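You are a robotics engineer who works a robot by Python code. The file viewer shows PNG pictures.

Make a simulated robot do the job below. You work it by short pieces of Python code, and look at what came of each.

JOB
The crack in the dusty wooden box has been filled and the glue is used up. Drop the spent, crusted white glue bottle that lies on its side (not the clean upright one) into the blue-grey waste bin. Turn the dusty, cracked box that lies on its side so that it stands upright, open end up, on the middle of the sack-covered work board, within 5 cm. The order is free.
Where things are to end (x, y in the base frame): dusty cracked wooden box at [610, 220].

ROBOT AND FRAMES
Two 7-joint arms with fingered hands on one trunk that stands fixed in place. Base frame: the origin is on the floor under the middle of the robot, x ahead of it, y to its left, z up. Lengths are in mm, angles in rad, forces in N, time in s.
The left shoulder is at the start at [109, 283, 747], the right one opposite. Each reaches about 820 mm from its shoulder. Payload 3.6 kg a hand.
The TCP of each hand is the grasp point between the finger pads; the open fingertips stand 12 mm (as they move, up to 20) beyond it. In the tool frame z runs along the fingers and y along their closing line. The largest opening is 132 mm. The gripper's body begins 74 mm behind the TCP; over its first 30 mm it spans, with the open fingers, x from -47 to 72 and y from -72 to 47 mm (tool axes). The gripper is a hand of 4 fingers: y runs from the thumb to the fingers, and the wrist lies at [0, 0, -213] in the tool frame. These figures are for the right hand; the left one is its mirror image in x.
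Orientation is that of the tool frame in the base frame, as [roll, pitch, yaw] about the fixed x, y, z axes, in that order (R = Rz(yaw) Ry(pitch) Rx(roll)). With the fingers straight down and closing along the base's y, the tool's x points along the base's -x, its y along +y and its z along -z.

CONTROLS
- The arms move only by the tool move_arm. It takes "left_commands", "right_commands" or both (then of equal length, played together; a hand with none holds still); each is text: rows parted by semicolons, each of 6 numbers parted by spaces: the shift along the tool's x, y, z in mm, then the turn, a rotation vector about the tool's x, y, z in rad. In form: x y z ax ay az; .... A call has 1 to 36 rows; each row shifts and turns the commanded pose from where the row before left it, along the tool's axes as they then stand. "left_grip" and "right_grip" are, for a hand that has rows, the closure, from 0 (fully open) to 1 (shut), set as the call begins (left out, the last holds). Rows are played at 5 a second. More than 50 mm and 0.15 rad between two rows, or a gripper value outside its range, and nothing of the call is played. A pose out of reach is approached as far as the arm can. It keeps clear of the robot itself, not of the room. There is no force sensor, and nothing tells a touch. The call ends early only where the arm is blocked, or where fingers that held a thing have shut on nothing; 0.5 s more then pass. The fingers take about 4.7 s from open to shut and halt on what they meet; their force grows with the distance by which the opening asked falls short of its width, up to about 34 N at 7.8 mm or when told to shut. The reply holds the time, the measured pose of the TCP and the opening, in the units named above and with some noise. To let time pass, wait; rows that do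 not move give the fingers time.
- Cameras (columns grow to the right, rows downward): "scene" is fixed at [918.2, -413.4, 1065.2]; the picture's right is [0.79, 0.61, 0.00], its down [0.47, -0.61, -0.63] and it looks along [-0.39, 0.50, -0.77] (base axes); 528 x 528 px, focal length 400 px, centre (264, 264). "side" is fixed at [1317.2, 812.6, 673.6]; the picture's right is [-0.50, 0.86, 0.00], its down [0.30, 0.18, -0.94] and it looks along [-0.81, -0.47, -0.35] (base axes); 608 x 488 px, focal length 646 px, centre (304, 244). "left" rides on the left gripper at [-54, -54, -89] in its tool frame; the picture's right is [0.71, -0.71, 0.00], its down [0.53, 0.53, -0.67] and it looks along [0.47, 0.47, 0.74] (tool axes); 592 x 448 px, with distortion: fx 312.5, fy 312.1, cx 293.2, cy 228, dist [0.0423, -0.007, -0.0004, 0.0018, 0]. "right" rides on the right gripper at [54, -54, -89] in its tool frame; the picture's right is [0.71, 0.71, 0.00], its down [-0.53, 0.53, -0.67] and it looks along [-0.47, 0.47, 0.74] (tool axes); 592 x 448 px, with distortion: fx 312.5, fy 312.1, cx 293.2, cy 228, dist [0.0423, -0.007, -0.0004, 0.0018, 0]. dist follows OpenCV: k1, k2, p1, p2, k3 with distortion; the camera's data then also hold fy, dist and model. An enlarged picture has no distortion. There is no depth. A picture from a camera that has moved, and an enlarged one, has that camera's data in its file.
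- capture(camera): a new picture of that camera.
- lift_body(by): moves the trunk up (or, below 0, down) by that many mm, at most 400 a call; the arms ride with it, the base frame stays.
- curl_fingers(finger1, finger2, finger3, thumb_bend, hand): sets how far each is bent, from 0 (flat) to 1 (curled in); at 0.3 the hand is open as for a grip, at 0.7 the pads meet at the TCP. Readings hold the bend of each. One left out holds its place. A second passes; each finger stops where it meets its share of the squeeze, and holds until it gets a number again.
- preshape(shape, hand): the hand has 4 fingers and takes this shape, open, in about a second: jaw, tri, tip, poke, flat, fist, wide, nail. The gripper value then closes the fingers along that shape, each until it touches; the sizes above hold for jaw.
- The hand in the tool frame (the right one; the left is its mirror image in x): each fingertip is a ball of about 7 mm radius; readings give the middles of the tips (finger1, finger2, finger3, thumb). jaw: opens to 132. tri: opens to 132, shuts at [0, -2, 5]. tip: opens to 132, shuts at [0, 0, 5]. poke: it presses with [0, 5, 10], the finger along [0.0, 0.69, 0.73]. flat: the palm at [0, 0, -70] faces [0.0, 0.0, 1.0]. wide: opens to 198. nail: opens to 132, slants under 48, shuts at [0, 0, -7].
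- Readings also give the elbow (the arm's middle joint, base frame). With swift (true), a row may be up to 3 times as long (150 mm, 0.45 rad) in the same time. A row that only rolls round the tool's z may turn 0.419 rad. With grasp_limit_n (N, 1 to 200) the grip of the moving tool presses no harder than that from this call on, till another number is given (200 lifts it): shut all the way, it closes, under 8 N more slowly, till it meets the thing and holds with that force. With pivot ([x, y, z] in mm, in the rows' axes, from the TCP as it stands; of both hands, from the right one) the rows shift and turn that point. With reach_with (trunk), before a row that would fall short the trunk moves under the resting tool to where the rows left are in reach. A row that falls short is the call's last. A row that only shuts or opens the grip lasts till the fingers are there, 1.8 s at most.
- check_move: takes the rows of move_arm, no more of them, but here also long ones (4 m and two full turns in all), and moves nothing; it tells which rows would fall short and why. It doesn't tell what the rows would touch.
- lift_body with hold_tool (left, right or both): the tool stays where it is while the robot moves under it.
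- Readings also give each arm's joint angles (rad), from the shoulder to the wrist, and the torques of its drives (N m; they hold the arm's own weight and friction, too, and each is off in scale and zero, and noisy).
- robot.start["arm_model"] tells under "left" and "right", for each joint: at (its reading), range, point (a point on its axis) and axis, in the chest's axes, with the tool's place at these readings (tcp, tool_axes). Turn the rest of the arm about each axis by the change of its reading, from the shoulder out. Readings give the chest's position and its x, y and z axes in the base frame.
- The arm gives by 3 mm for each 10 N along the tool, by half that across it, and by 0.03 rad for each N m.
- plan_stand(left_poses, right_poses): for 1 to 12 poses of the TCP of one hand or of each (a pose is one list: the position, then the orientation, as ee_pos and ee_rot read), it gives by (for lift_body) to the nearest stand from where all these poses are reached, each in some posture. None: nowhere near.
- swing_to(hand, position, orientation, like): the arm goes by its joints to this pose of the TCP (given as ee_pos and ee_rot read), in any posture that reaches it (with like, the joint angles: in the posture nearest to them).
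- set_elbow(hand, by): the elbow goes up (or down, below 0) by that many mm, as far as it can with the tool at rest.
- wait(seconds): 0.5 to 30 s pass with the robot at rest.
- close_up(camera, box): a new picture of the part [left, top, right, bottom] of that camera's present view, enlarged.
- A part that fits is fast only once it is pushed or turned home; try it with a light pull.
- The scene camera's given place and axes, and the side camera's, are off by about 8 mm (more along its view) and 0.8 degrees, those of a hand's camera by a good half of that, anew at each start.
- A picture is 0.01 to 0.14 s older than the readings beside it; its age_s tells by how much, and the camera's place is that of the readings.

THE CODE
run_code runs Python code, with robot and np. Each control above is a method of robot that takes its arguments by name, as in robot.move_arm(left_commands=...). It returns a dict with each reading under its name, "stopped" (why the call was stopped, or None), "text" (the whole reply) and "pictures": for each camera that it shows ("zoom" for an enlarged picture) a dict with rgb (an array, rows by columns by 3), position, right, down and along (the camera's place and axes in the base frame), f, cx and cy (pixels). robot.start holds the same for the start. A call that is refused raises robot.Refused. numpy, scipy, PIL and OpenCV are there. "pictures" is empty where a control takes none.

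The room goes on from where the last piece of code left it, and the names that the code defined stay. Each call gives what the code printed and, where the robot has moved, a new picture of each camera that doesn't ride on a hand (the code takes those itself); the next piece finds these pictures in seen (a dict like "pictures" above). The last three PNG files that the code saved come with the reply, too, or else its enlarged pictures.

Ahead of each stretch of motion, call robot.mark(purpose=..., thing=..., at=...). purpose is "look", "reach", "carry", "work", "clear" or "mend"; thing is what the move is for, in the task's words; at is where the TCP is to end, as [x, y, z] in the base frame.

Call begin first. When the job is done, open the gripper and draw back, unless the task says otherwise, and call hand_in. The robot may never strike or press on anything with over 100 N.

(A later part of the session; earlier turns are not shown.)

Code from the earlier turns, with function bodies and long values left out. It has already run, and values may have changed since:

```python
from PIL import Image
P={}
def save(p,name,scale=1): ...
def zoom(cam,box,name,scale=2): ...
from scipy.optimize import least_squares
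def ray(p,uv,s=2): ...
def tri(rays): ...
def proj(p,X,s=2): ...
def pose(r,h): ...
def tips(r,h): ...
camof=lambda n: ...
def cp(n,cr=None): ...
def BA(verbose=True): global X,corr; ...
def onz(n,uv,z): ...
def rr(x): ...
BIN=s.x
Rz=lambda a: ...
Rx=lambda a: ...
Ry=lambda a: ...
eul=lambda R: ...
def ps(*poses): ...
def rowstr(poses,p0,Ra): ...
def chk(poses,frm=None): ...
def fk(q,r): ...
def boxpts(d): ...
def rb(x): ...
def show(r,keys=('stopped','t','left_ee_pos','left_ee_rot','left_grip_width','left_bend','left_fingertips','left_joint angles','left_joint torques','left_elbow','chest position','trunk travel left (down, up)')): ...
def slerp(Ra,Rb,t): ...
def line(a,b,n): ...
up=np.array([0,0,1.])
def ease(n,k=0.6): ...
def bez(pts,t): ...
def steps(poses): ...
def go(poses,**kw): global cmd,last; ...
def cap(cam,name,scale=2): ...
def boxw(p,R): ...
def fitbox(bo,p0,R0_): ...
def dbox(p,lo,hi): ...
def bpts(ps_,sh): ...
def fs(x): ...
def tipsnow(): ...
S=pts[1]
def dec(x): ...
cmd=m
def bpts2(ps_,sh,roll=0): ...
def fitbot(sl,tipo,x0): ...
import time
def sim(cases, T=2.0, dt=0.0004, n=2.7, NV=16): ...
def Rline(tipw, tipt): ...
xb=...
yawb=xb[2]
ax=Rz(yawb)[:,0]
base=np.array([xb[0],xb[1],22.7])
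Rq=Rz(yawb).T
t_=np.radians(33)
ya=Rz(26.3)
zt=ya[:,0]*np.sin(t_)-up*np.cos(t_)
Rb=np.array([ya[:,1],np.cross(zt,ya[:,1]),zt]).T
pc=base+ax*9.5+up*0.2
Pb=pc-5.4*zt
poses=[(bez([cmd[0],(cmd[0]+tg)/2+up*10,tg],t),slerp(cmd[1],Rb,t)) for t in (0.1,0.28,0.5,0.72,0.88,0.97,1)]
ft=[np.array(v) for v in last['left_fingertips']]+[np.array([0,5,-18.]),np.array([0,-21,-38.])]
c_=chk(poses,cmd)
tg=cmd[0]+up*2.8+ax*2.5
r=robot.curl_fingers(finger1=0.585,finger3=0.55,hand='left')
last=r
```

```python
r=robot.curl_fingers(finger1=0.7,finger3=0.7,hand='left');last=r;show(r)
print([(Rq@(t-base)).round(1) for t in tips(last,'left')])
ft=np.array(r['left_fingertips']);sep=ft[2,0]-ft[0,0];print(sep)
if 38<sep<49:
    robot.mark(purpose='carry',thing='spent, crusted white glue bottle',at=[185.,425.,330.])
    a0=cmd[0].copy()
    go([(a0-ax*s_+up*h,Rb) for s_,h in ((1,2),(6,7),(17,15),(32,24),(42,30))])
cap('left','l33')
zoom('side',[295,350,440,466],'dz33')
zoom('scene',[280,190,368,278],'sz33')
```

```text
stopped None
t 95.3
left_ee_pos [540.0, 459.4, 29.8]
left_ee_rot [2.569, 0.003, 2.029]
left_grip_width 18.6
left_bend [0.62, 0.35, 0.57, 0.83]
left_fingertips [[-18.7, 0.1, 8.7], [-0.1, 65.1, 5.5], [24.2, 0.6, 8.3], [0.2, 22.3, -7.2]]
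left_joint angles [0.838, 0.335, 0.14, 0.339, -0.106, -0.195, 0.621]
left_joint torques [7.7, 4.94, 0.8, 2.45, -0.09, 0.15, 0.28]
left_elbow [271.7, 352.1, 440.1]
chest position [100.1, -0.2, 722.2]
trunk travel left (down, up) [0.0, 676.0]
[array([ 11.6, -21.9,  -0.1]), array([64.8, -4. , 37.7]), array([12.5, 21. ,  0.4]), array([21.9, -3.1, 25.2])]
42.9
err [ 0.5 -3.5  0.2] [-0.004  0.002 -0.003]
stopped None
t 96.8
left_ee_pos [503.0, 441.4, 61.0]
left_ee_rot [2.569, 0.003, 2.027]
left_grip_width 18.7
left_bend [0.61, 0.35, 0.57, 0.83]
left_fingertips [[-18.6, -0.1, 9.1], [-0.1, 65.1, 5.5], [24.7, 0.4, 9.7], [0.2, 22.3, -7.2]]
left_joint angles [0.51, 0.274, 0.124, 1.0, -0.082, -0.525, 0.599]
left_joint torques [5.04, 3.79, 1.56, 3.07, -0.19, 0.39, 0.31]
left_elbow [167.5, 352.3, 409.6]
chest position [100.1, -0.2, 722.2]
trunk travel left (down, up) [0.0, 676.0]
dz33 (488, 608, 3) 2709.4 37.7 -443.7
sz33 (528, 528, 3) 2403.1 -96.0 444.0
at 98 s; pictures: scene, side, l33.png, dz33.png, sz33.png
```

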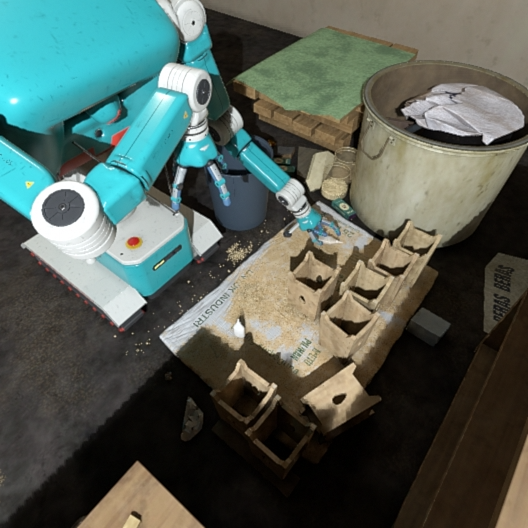

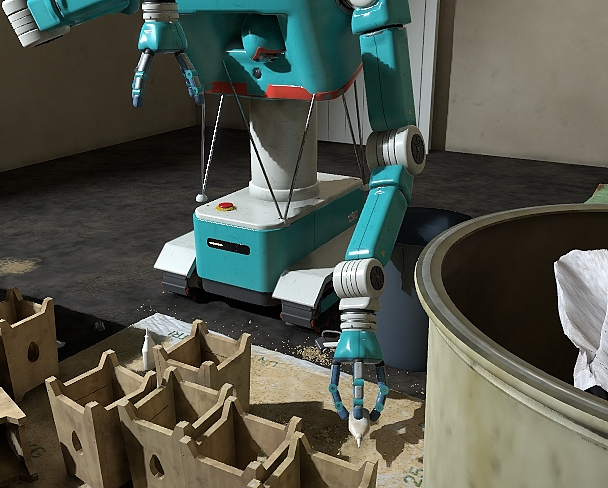

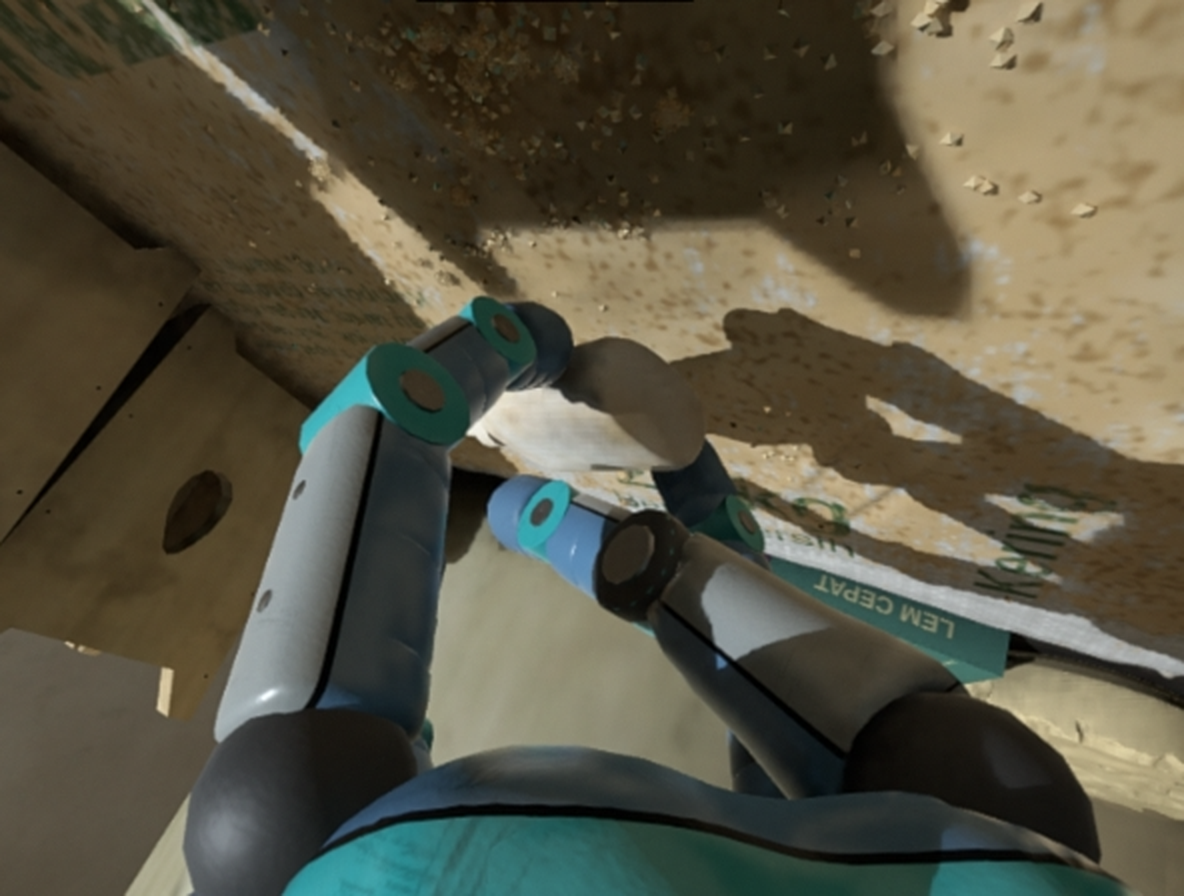

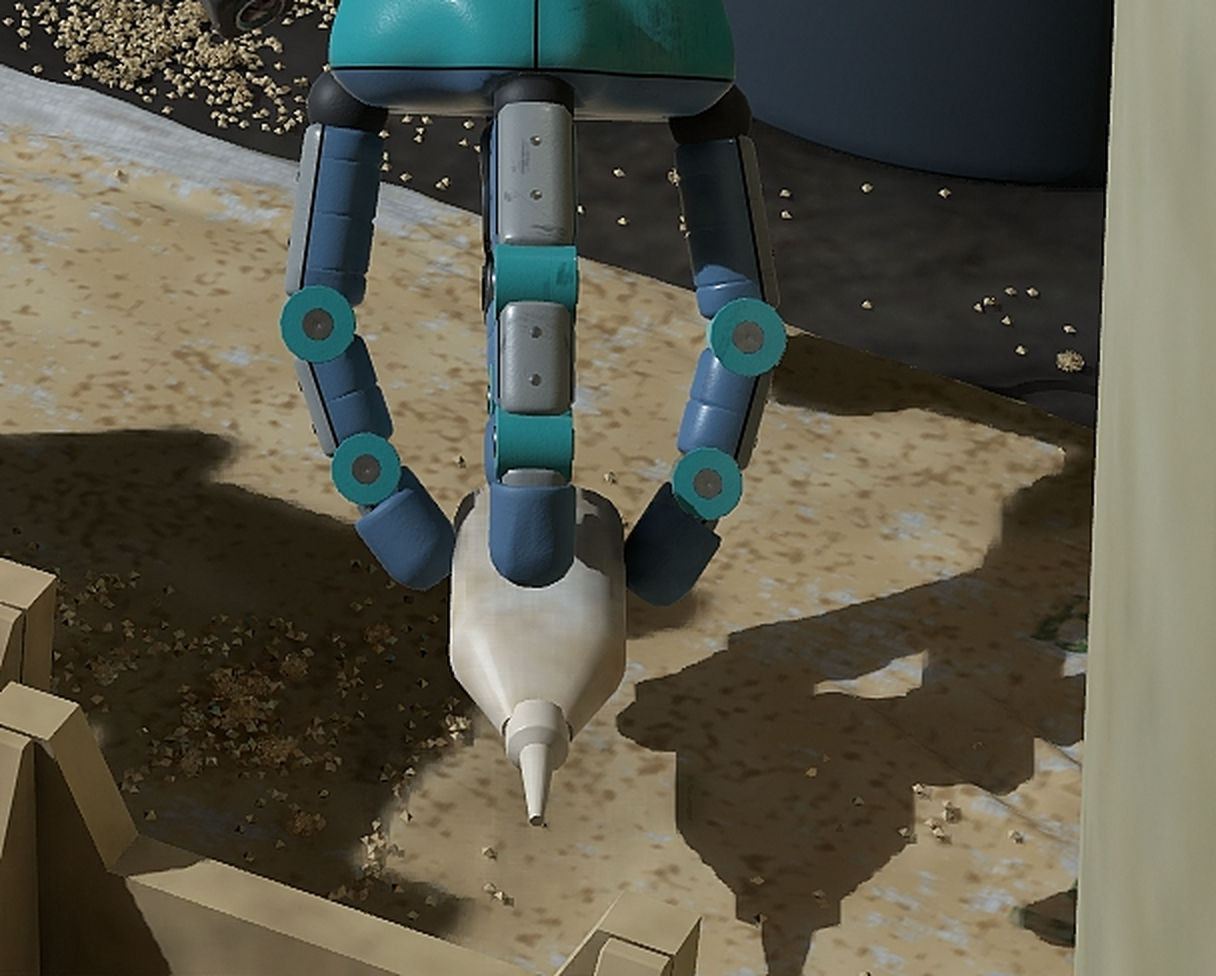

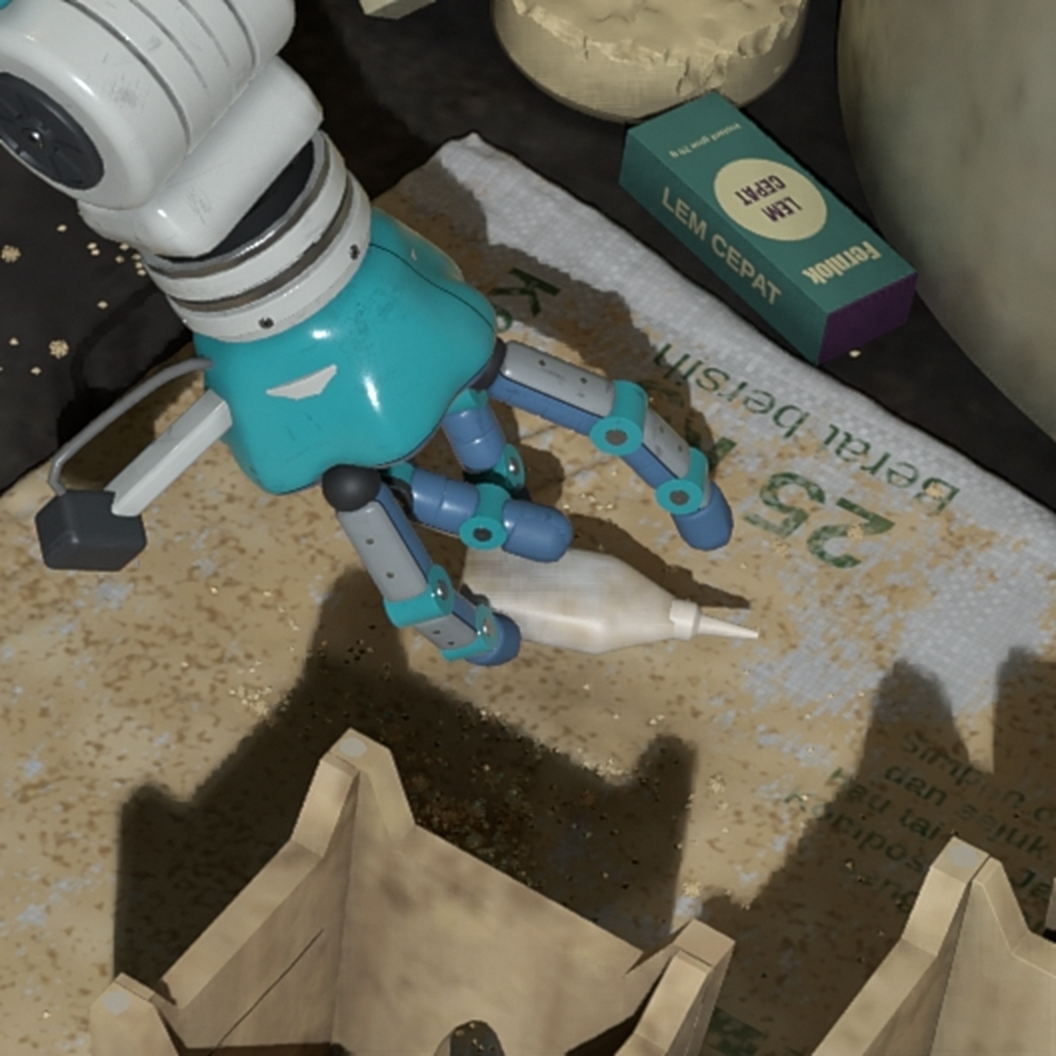

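```python
rim=[('sz5',uv) for uv in [(540,431),(640,452),(705,497),(727,555),(700,620),(620,669),(500,689),(305,570),(325,622),(440,445)]]+[('left0',(u*4/3,v*4/3)) for u,v in [(471,260),(490,320),(570,351),(660,336),(500,188),(560,130),(640,103)]]+[('d0',(2*u,2*v)) for u,v in [(361,222),(410,207),(460,212),(385,242),(415,248)]]
BIN=least_squares(rr,BIN).x;print(BIN)
t_=np.radians(-25);zt=ya[:,0]*np.sin(t_)-up*np.cos(t_);Re=np.array([ya[:,1],np.cross(zt,ya[:,1]),zt]).T
Pe=np.array([BIN[0]+2,BIN[1],315.])
poses=[(bez([cmd[0],[450,430,250],[290,420,500],Pe],t),slerp(Rb,Re,t)) for t in ease(22,0.7)]
print(steps(poses))
tipt=np.array([3,0,9])+75*np.array([0,np.cos(np.radians(36)),np.sin(np.radians(36))])
def drim(w): return np.hypot(np.linalg.norm(w[:2]-BIN[:2])-BIN[3],max(0,w[2]-BIN[2]))
hp=[tipt,np.array([0,0,9]),np.array([0,65,5]),np.array([-75,-75,-95]),np.array([0,-40,-80]),np.array([0,0,-213]),np.array([3,0,84])]
cl=np.array([[drim(p+R@h) for h in hp] for p,R in poses]);print(cl.min(0).round(),[round(np.linalg.norm(p-213*R[:,2]-S)) for p,R in poses])
c_=chk(poses,cmd);print(c_)
if c_.startswith('every') and cl.min()>25:
    robot.mark(purpose='carry',thing='spent, crusted white glue bottle',at=[float(v) for v in Pe.round()])
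    go(poses)
    cap('left','l34')
    zoom('side',[320,110,520,271],'dz34')
    zoom('scene',[180,70,330,220],'sz34')
```

```text
[165.617 414.447 270.054 121.159]
(np.float64(37.02663225743655), 0.06422637651725377)
[ 39.  87.  59. 114.  94. 112.  24.] [544, 530, 512, 490, 466, 439, 410, 382, 354, 329, 308, 290, 275, 265, 259, 256, 258, 262, 269, 277, 285, 292]
every row is in reach
left fingertips at the last pose, as now bent (base frame): [[173.0, 396.0, 306.0], [220.0, 438.0, 282.0], [154.0, 434.0, 305.0], [190.0, 424.0, 311.0]]
at 101 s; pictures: scene, side
```

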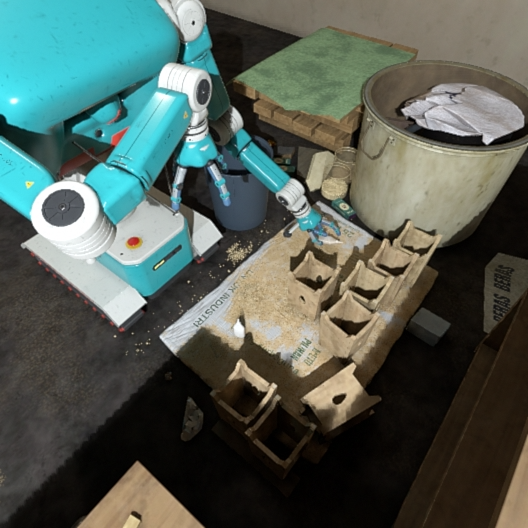

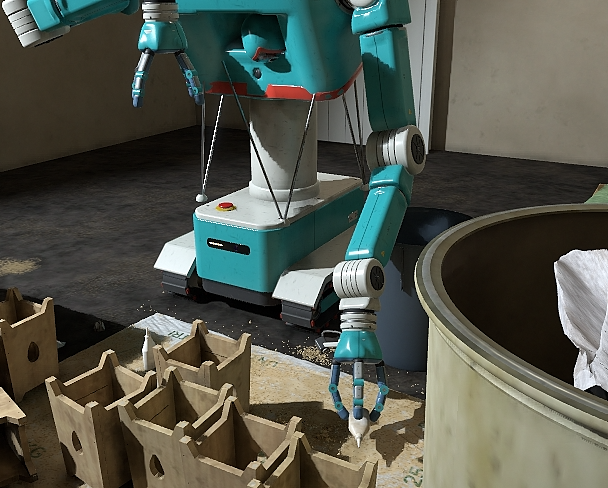

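```python
robot.mark(purpose='carry',thing='spent, crusted white glue bottle',at=[float(v) for v in Pe.round()])
go(poses)
cap('left','l34')
zoom('side',[320,110,520,271],'dz34')
zoom('scene',[180,70,330,220],'sz34')
```

```text
err [-0.4 -1.9  0.9] [-0.001  0.004 -0.003]
stopped None
t 105.9
left_ee_pos [167.2, 412.5, 315.9]
left_ee_rot [-2.701, -0.001, 2.027]
left_grip_width 18.7
left_bend [0.61, 0.35, 0.57, 0.83]
left_fingertips [[-18.6, -0.1, 9.1], [-0.1, 65.1, 5.5], [24.7, 0.4, 9.7], [0.2, 22.3, -7.2]]
left_joint angles [-0.328, 0.96, 0.185, 2.288, 1.161, -1.646, 0.831]
left_joint torques [-2.12, 5.95, 3.8, 2.58, 0.15, -0.21, 0.28]
left_elbow [-16.3, 540.4, 595.5]
chest position [99.9, -0.2, 722.3]
trunk travel left (down, up) [0.0, 676.0]
dz34 (488, 608, 3) 1958.5 -47.6 406.2
sz34 (528, 528, 3) 1409.8 295.7 682.9
at 107 s; pictures: scene, side, l34.png, dz34.png, sz34.png
```

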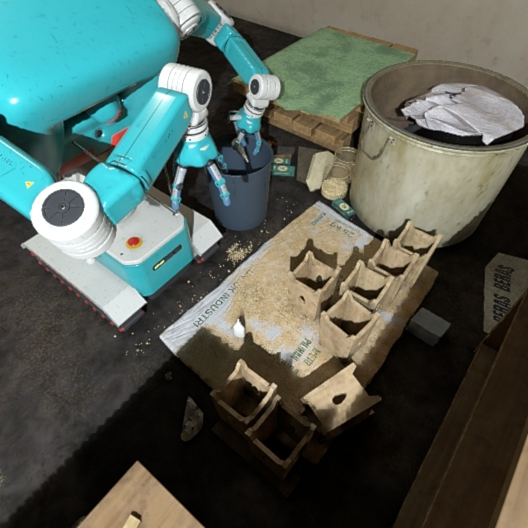

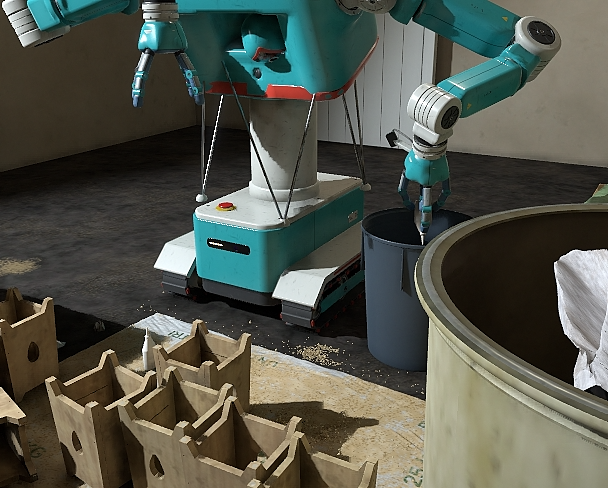

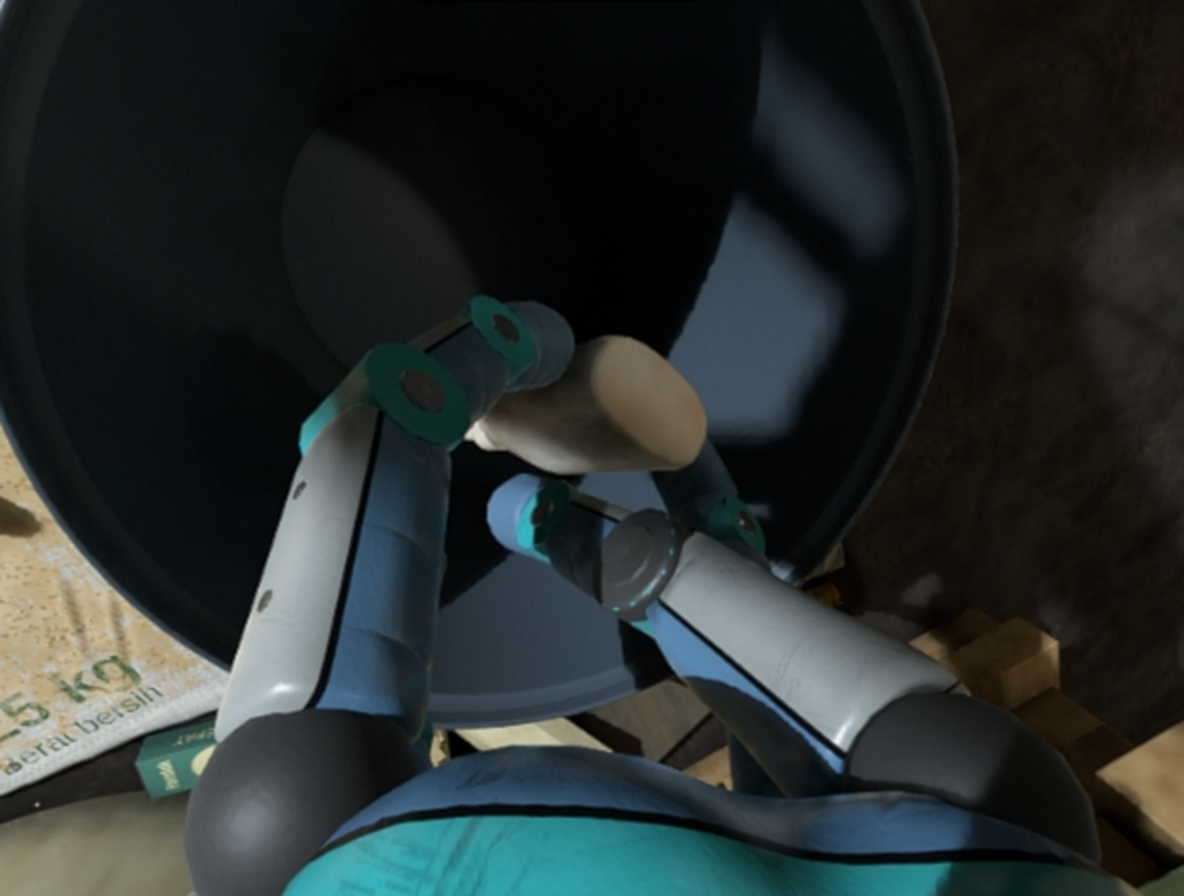

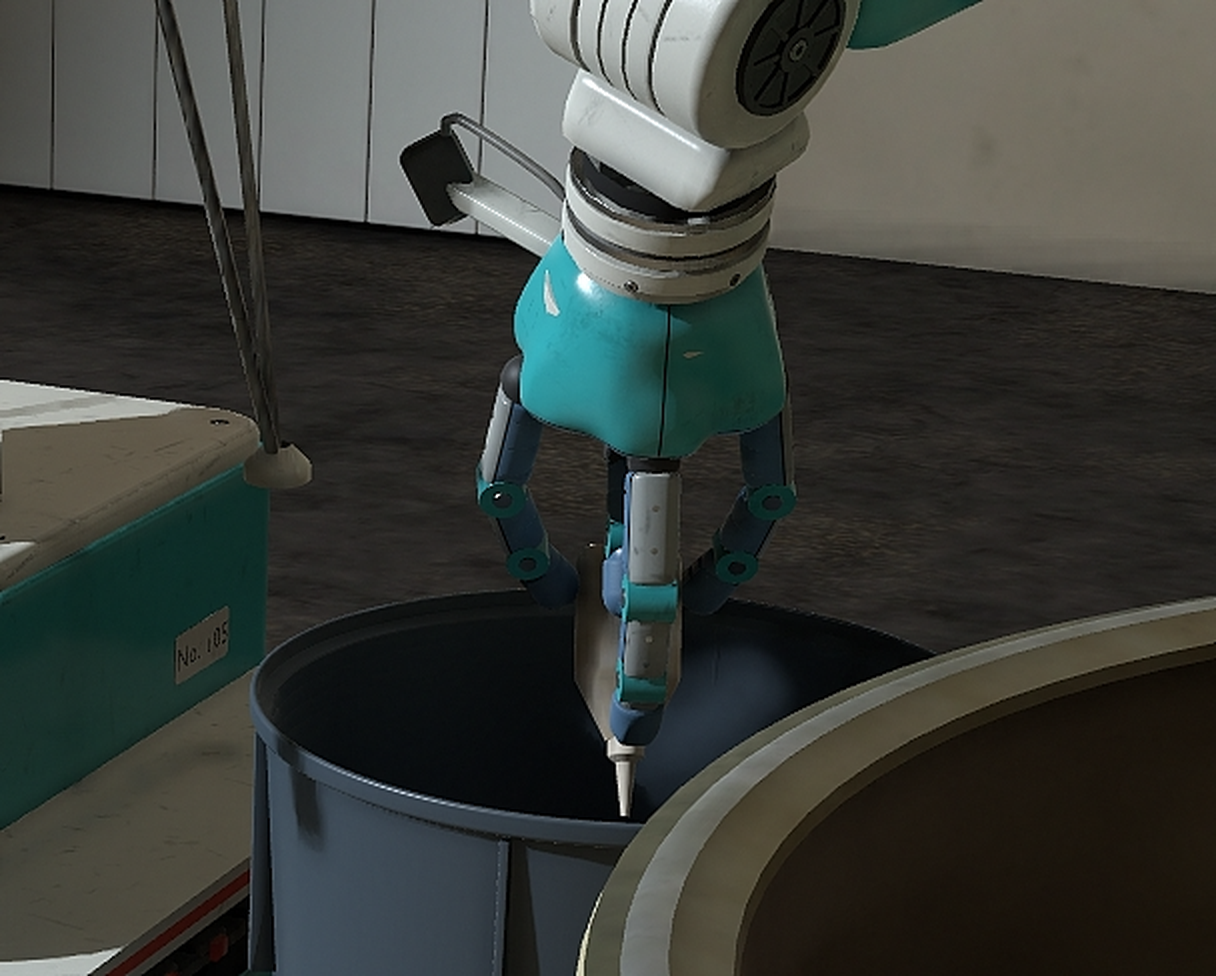

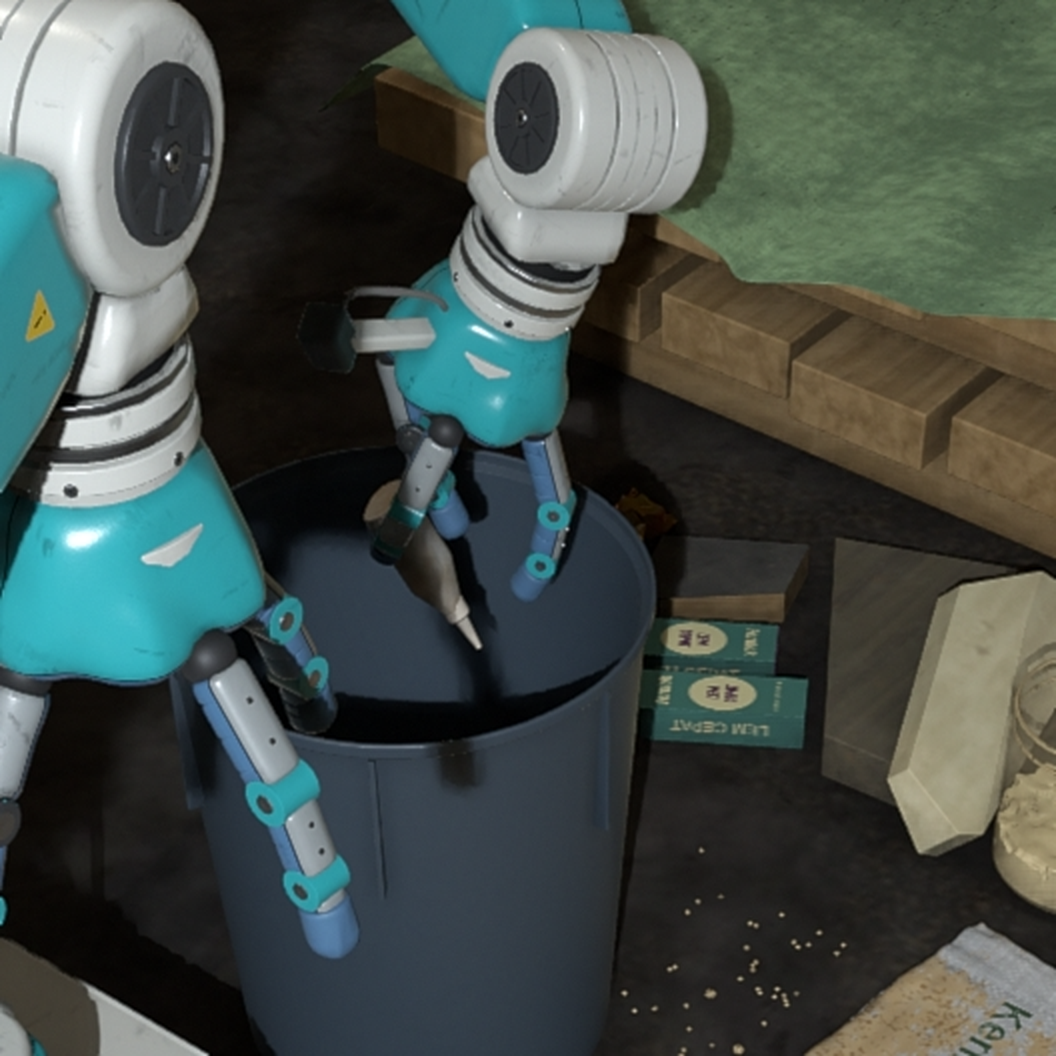

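```python
Pend=np.array([290.,425.,450.])
robot.mark(purpose='clear',thing='spent, crusted white glue bottle',at=[float(v) for v in Pend])
r=robot.preshape(shape='jaw',hand='left');last=r;show(r)
cap('left','l35')
Image.fromarray((255*(P['l35']['rgb']/255.)**0.6).astype('uint8')).resize((1184,896)).save('l35.png')
```

```text
stopped None
t 108.1
left_ee_pos [167.2, 412.5, 316.0]
left_ee_rot [-2.701, -0.001, 2.027]
left_grip_width 131.6
left_bend [0.32, 0.3, 0.32, 0.3]
left_fingertips [[-68.2, 0.2, 7.7], [0.3, 73.1, 5.4], [69.2, 0.1, 6.0], [0.1, -68.3, 6.9]]
left_joint angles [-0.328, 0.96, 0.185, 2.288, 1.161, -1.646, 0.831]
left_joint torques [-1.86, 5.92, 3.66, 2.53, 0.2, -0.25, 0.25]
left_elbow [-16.3, 540.4, 595.5]
chest position [99.9, -0.2, 722.2]
trunk travel left (down, up) [0.0, 676.0]
at 108 s; pictures: scene, side, l35.png
```

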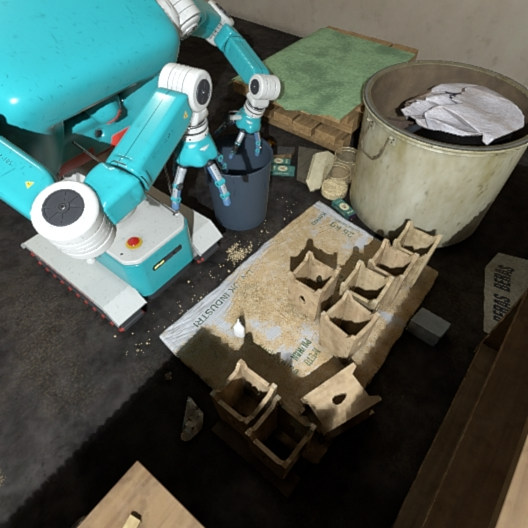

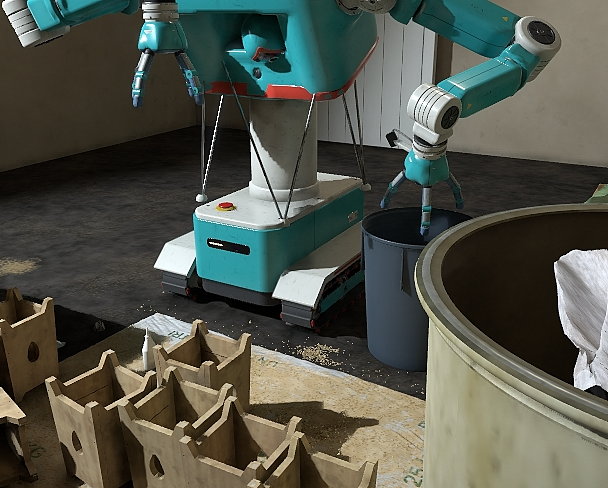

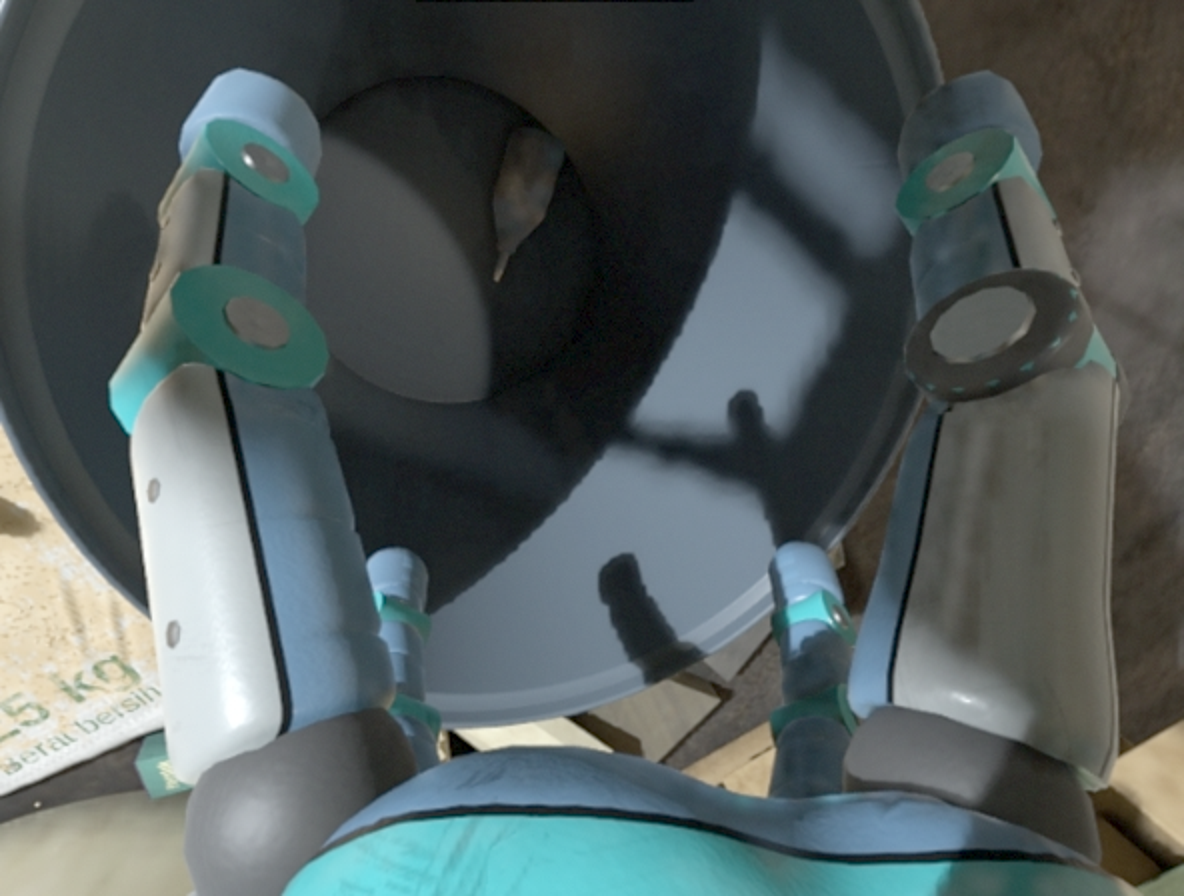

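```python
poses=[(bez([cmd[0],cmd[0]-90*Re[:,2],Pend],t),Re) for t in ease(8,0.7)]
c_=chk(poses,cmd);print(steps(poses),c_)
if c_.startswith('every'): go(poses)
cap('left','l36')
Image.fromarray((255*(P['l36']['rgb']/255.)**0.6).astype('uint8')).resize((1184,896)).save('l36.png')
zoom('side',[100,290,320,467],'dz36')
zoom('scene',[265,230,375,340],'sz36')
```

```text
(np.float64(31.763505160435603), 3.14700079660323e-16) every row is in reach
left fingertips at the last pose, as now bent (base frame): [[321.0, 358.0, 444.0], [349.0, 452.0, 413.0], [258.0, 488.0, 444.0], [231.0, 394.0, 476.0]]
err [ 3.6 -2.7 -0.8] [ 0.001  0.005 -0.002]
stopped None
t 112.6
left_ee_pos [293.6, 422.3, 449.2]
left_ee_rot [-2.701, -0.003, 2.028]
left_grip_width 131.7
left_bend [0.3, 0.3, 0.3, 0.3]
left_fingertips [[-72.7, 0.1, 6.2], [0.3, 73.1, 5.4], [71.5, 0.5, 5.3], [-0.1, -73.2, 5.0]]
left_joint angles [-0.065, 1.456, 0.344, 2.206, 1.751, -1.682, 1.035]
left_joint torques [3.22, 8.65, 4.9, 0.63, 0.22, -0.07, 0.28]
left_elbow [120.4, 594.2, 681.8]
chest position [99.5, 0.1, 722.5]
trunk travel left (down, up) [0.0, 676.0]
dz36 (488, 608, 3) 1781.5 563.2 -126.8
sz36 (528, 528, 3) 1922.5 -4.8 163.2
at 115 s; pictures: scene, side, l36.png, dz36.png, sz36.png
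```

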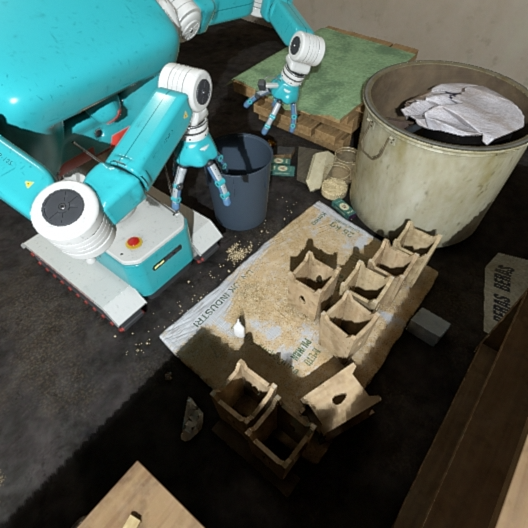

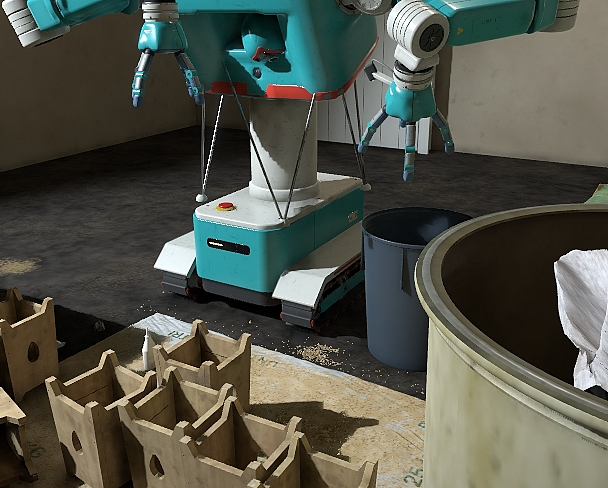

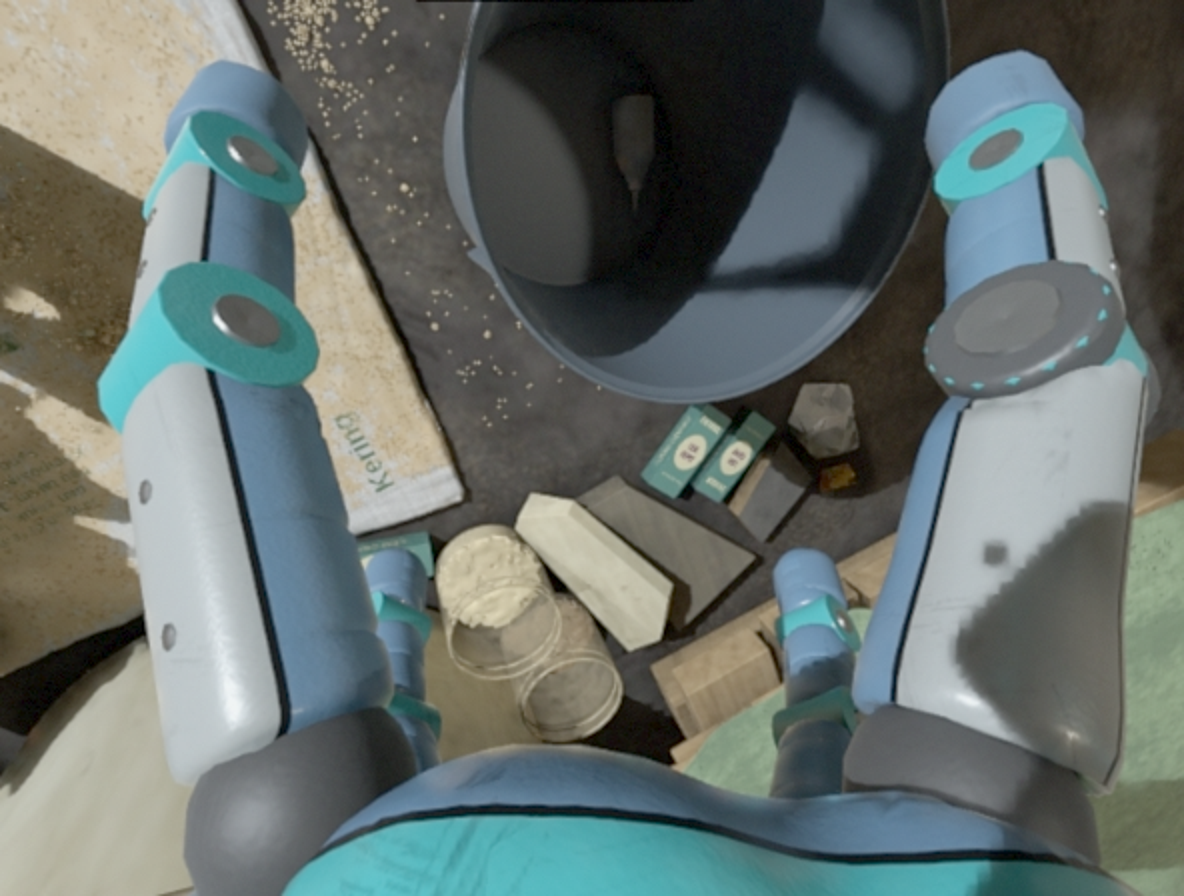

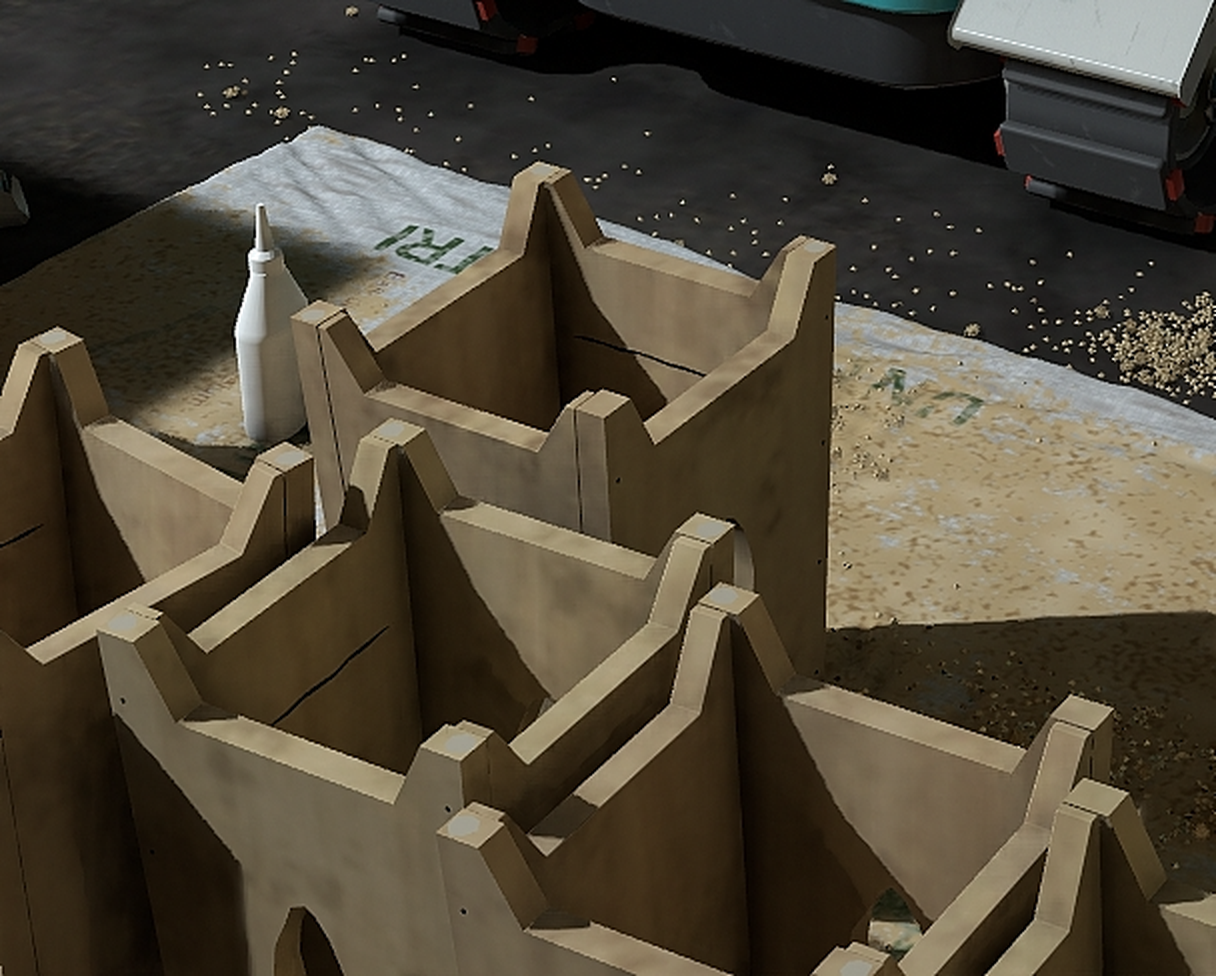

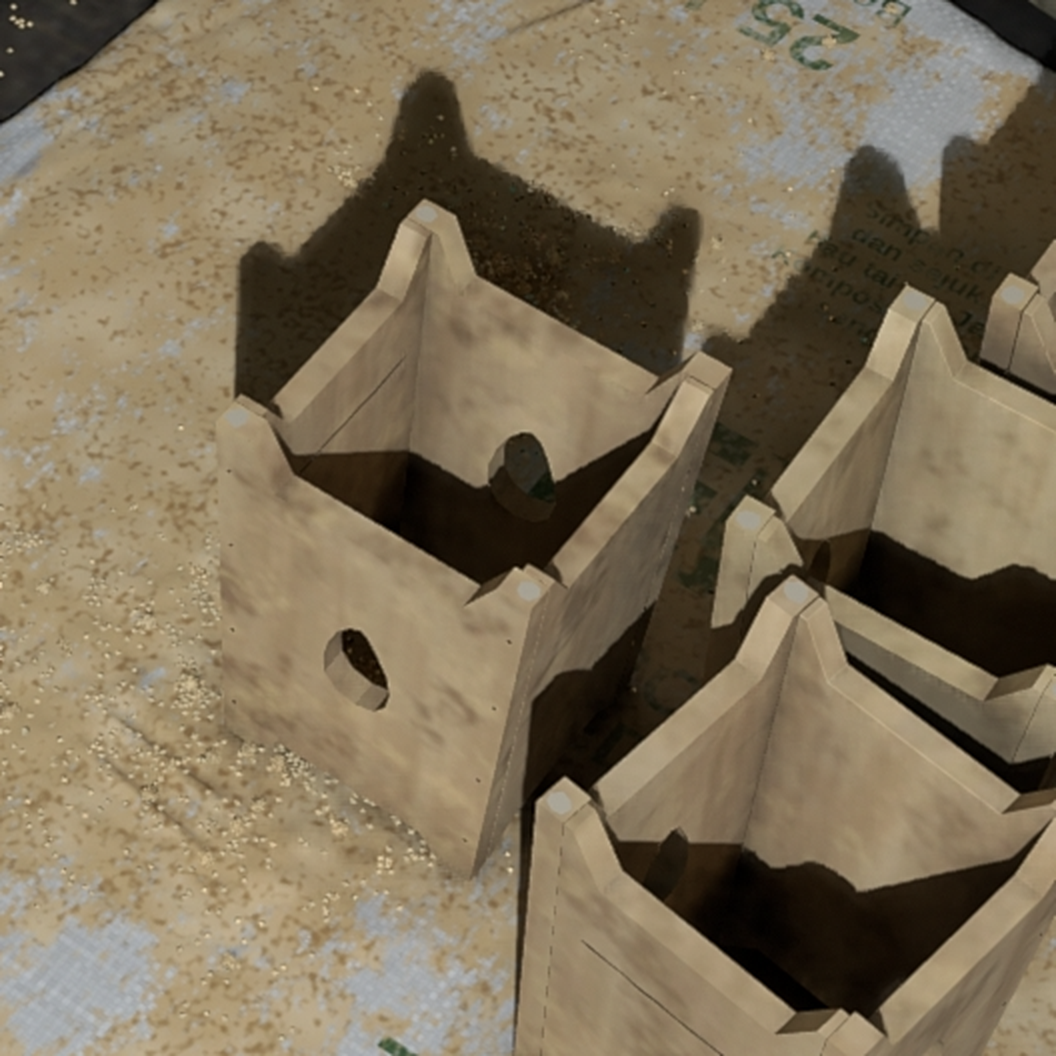

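```python
ims=[]
for i in range(4):
    z=robot.close_up(camera='left',box=[230,5,390,135])['pictures']['zoom']['rgb'];ims.append(np.clip(255*(z/255.)**0.55*1.5,0,255).astype('uint8'));time.sleep(2.2)
Image.fromarray(np.vstack([np.hstack(ims[:2]),np.hstack(ims[2:])])).save('rest.png')
```

```text
at 124 s; pictures: rest.png
```

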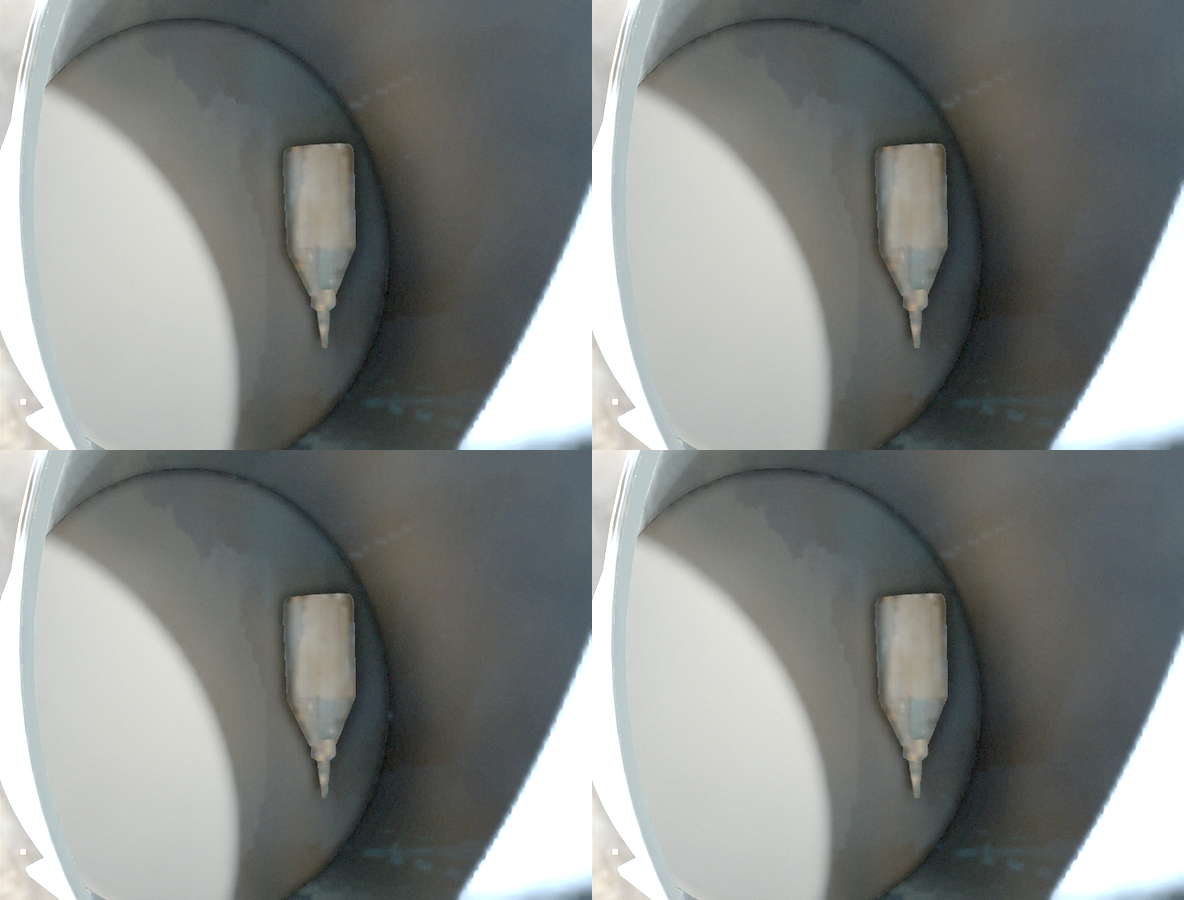

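Request:
hand_in()

```text
Handed in.
```

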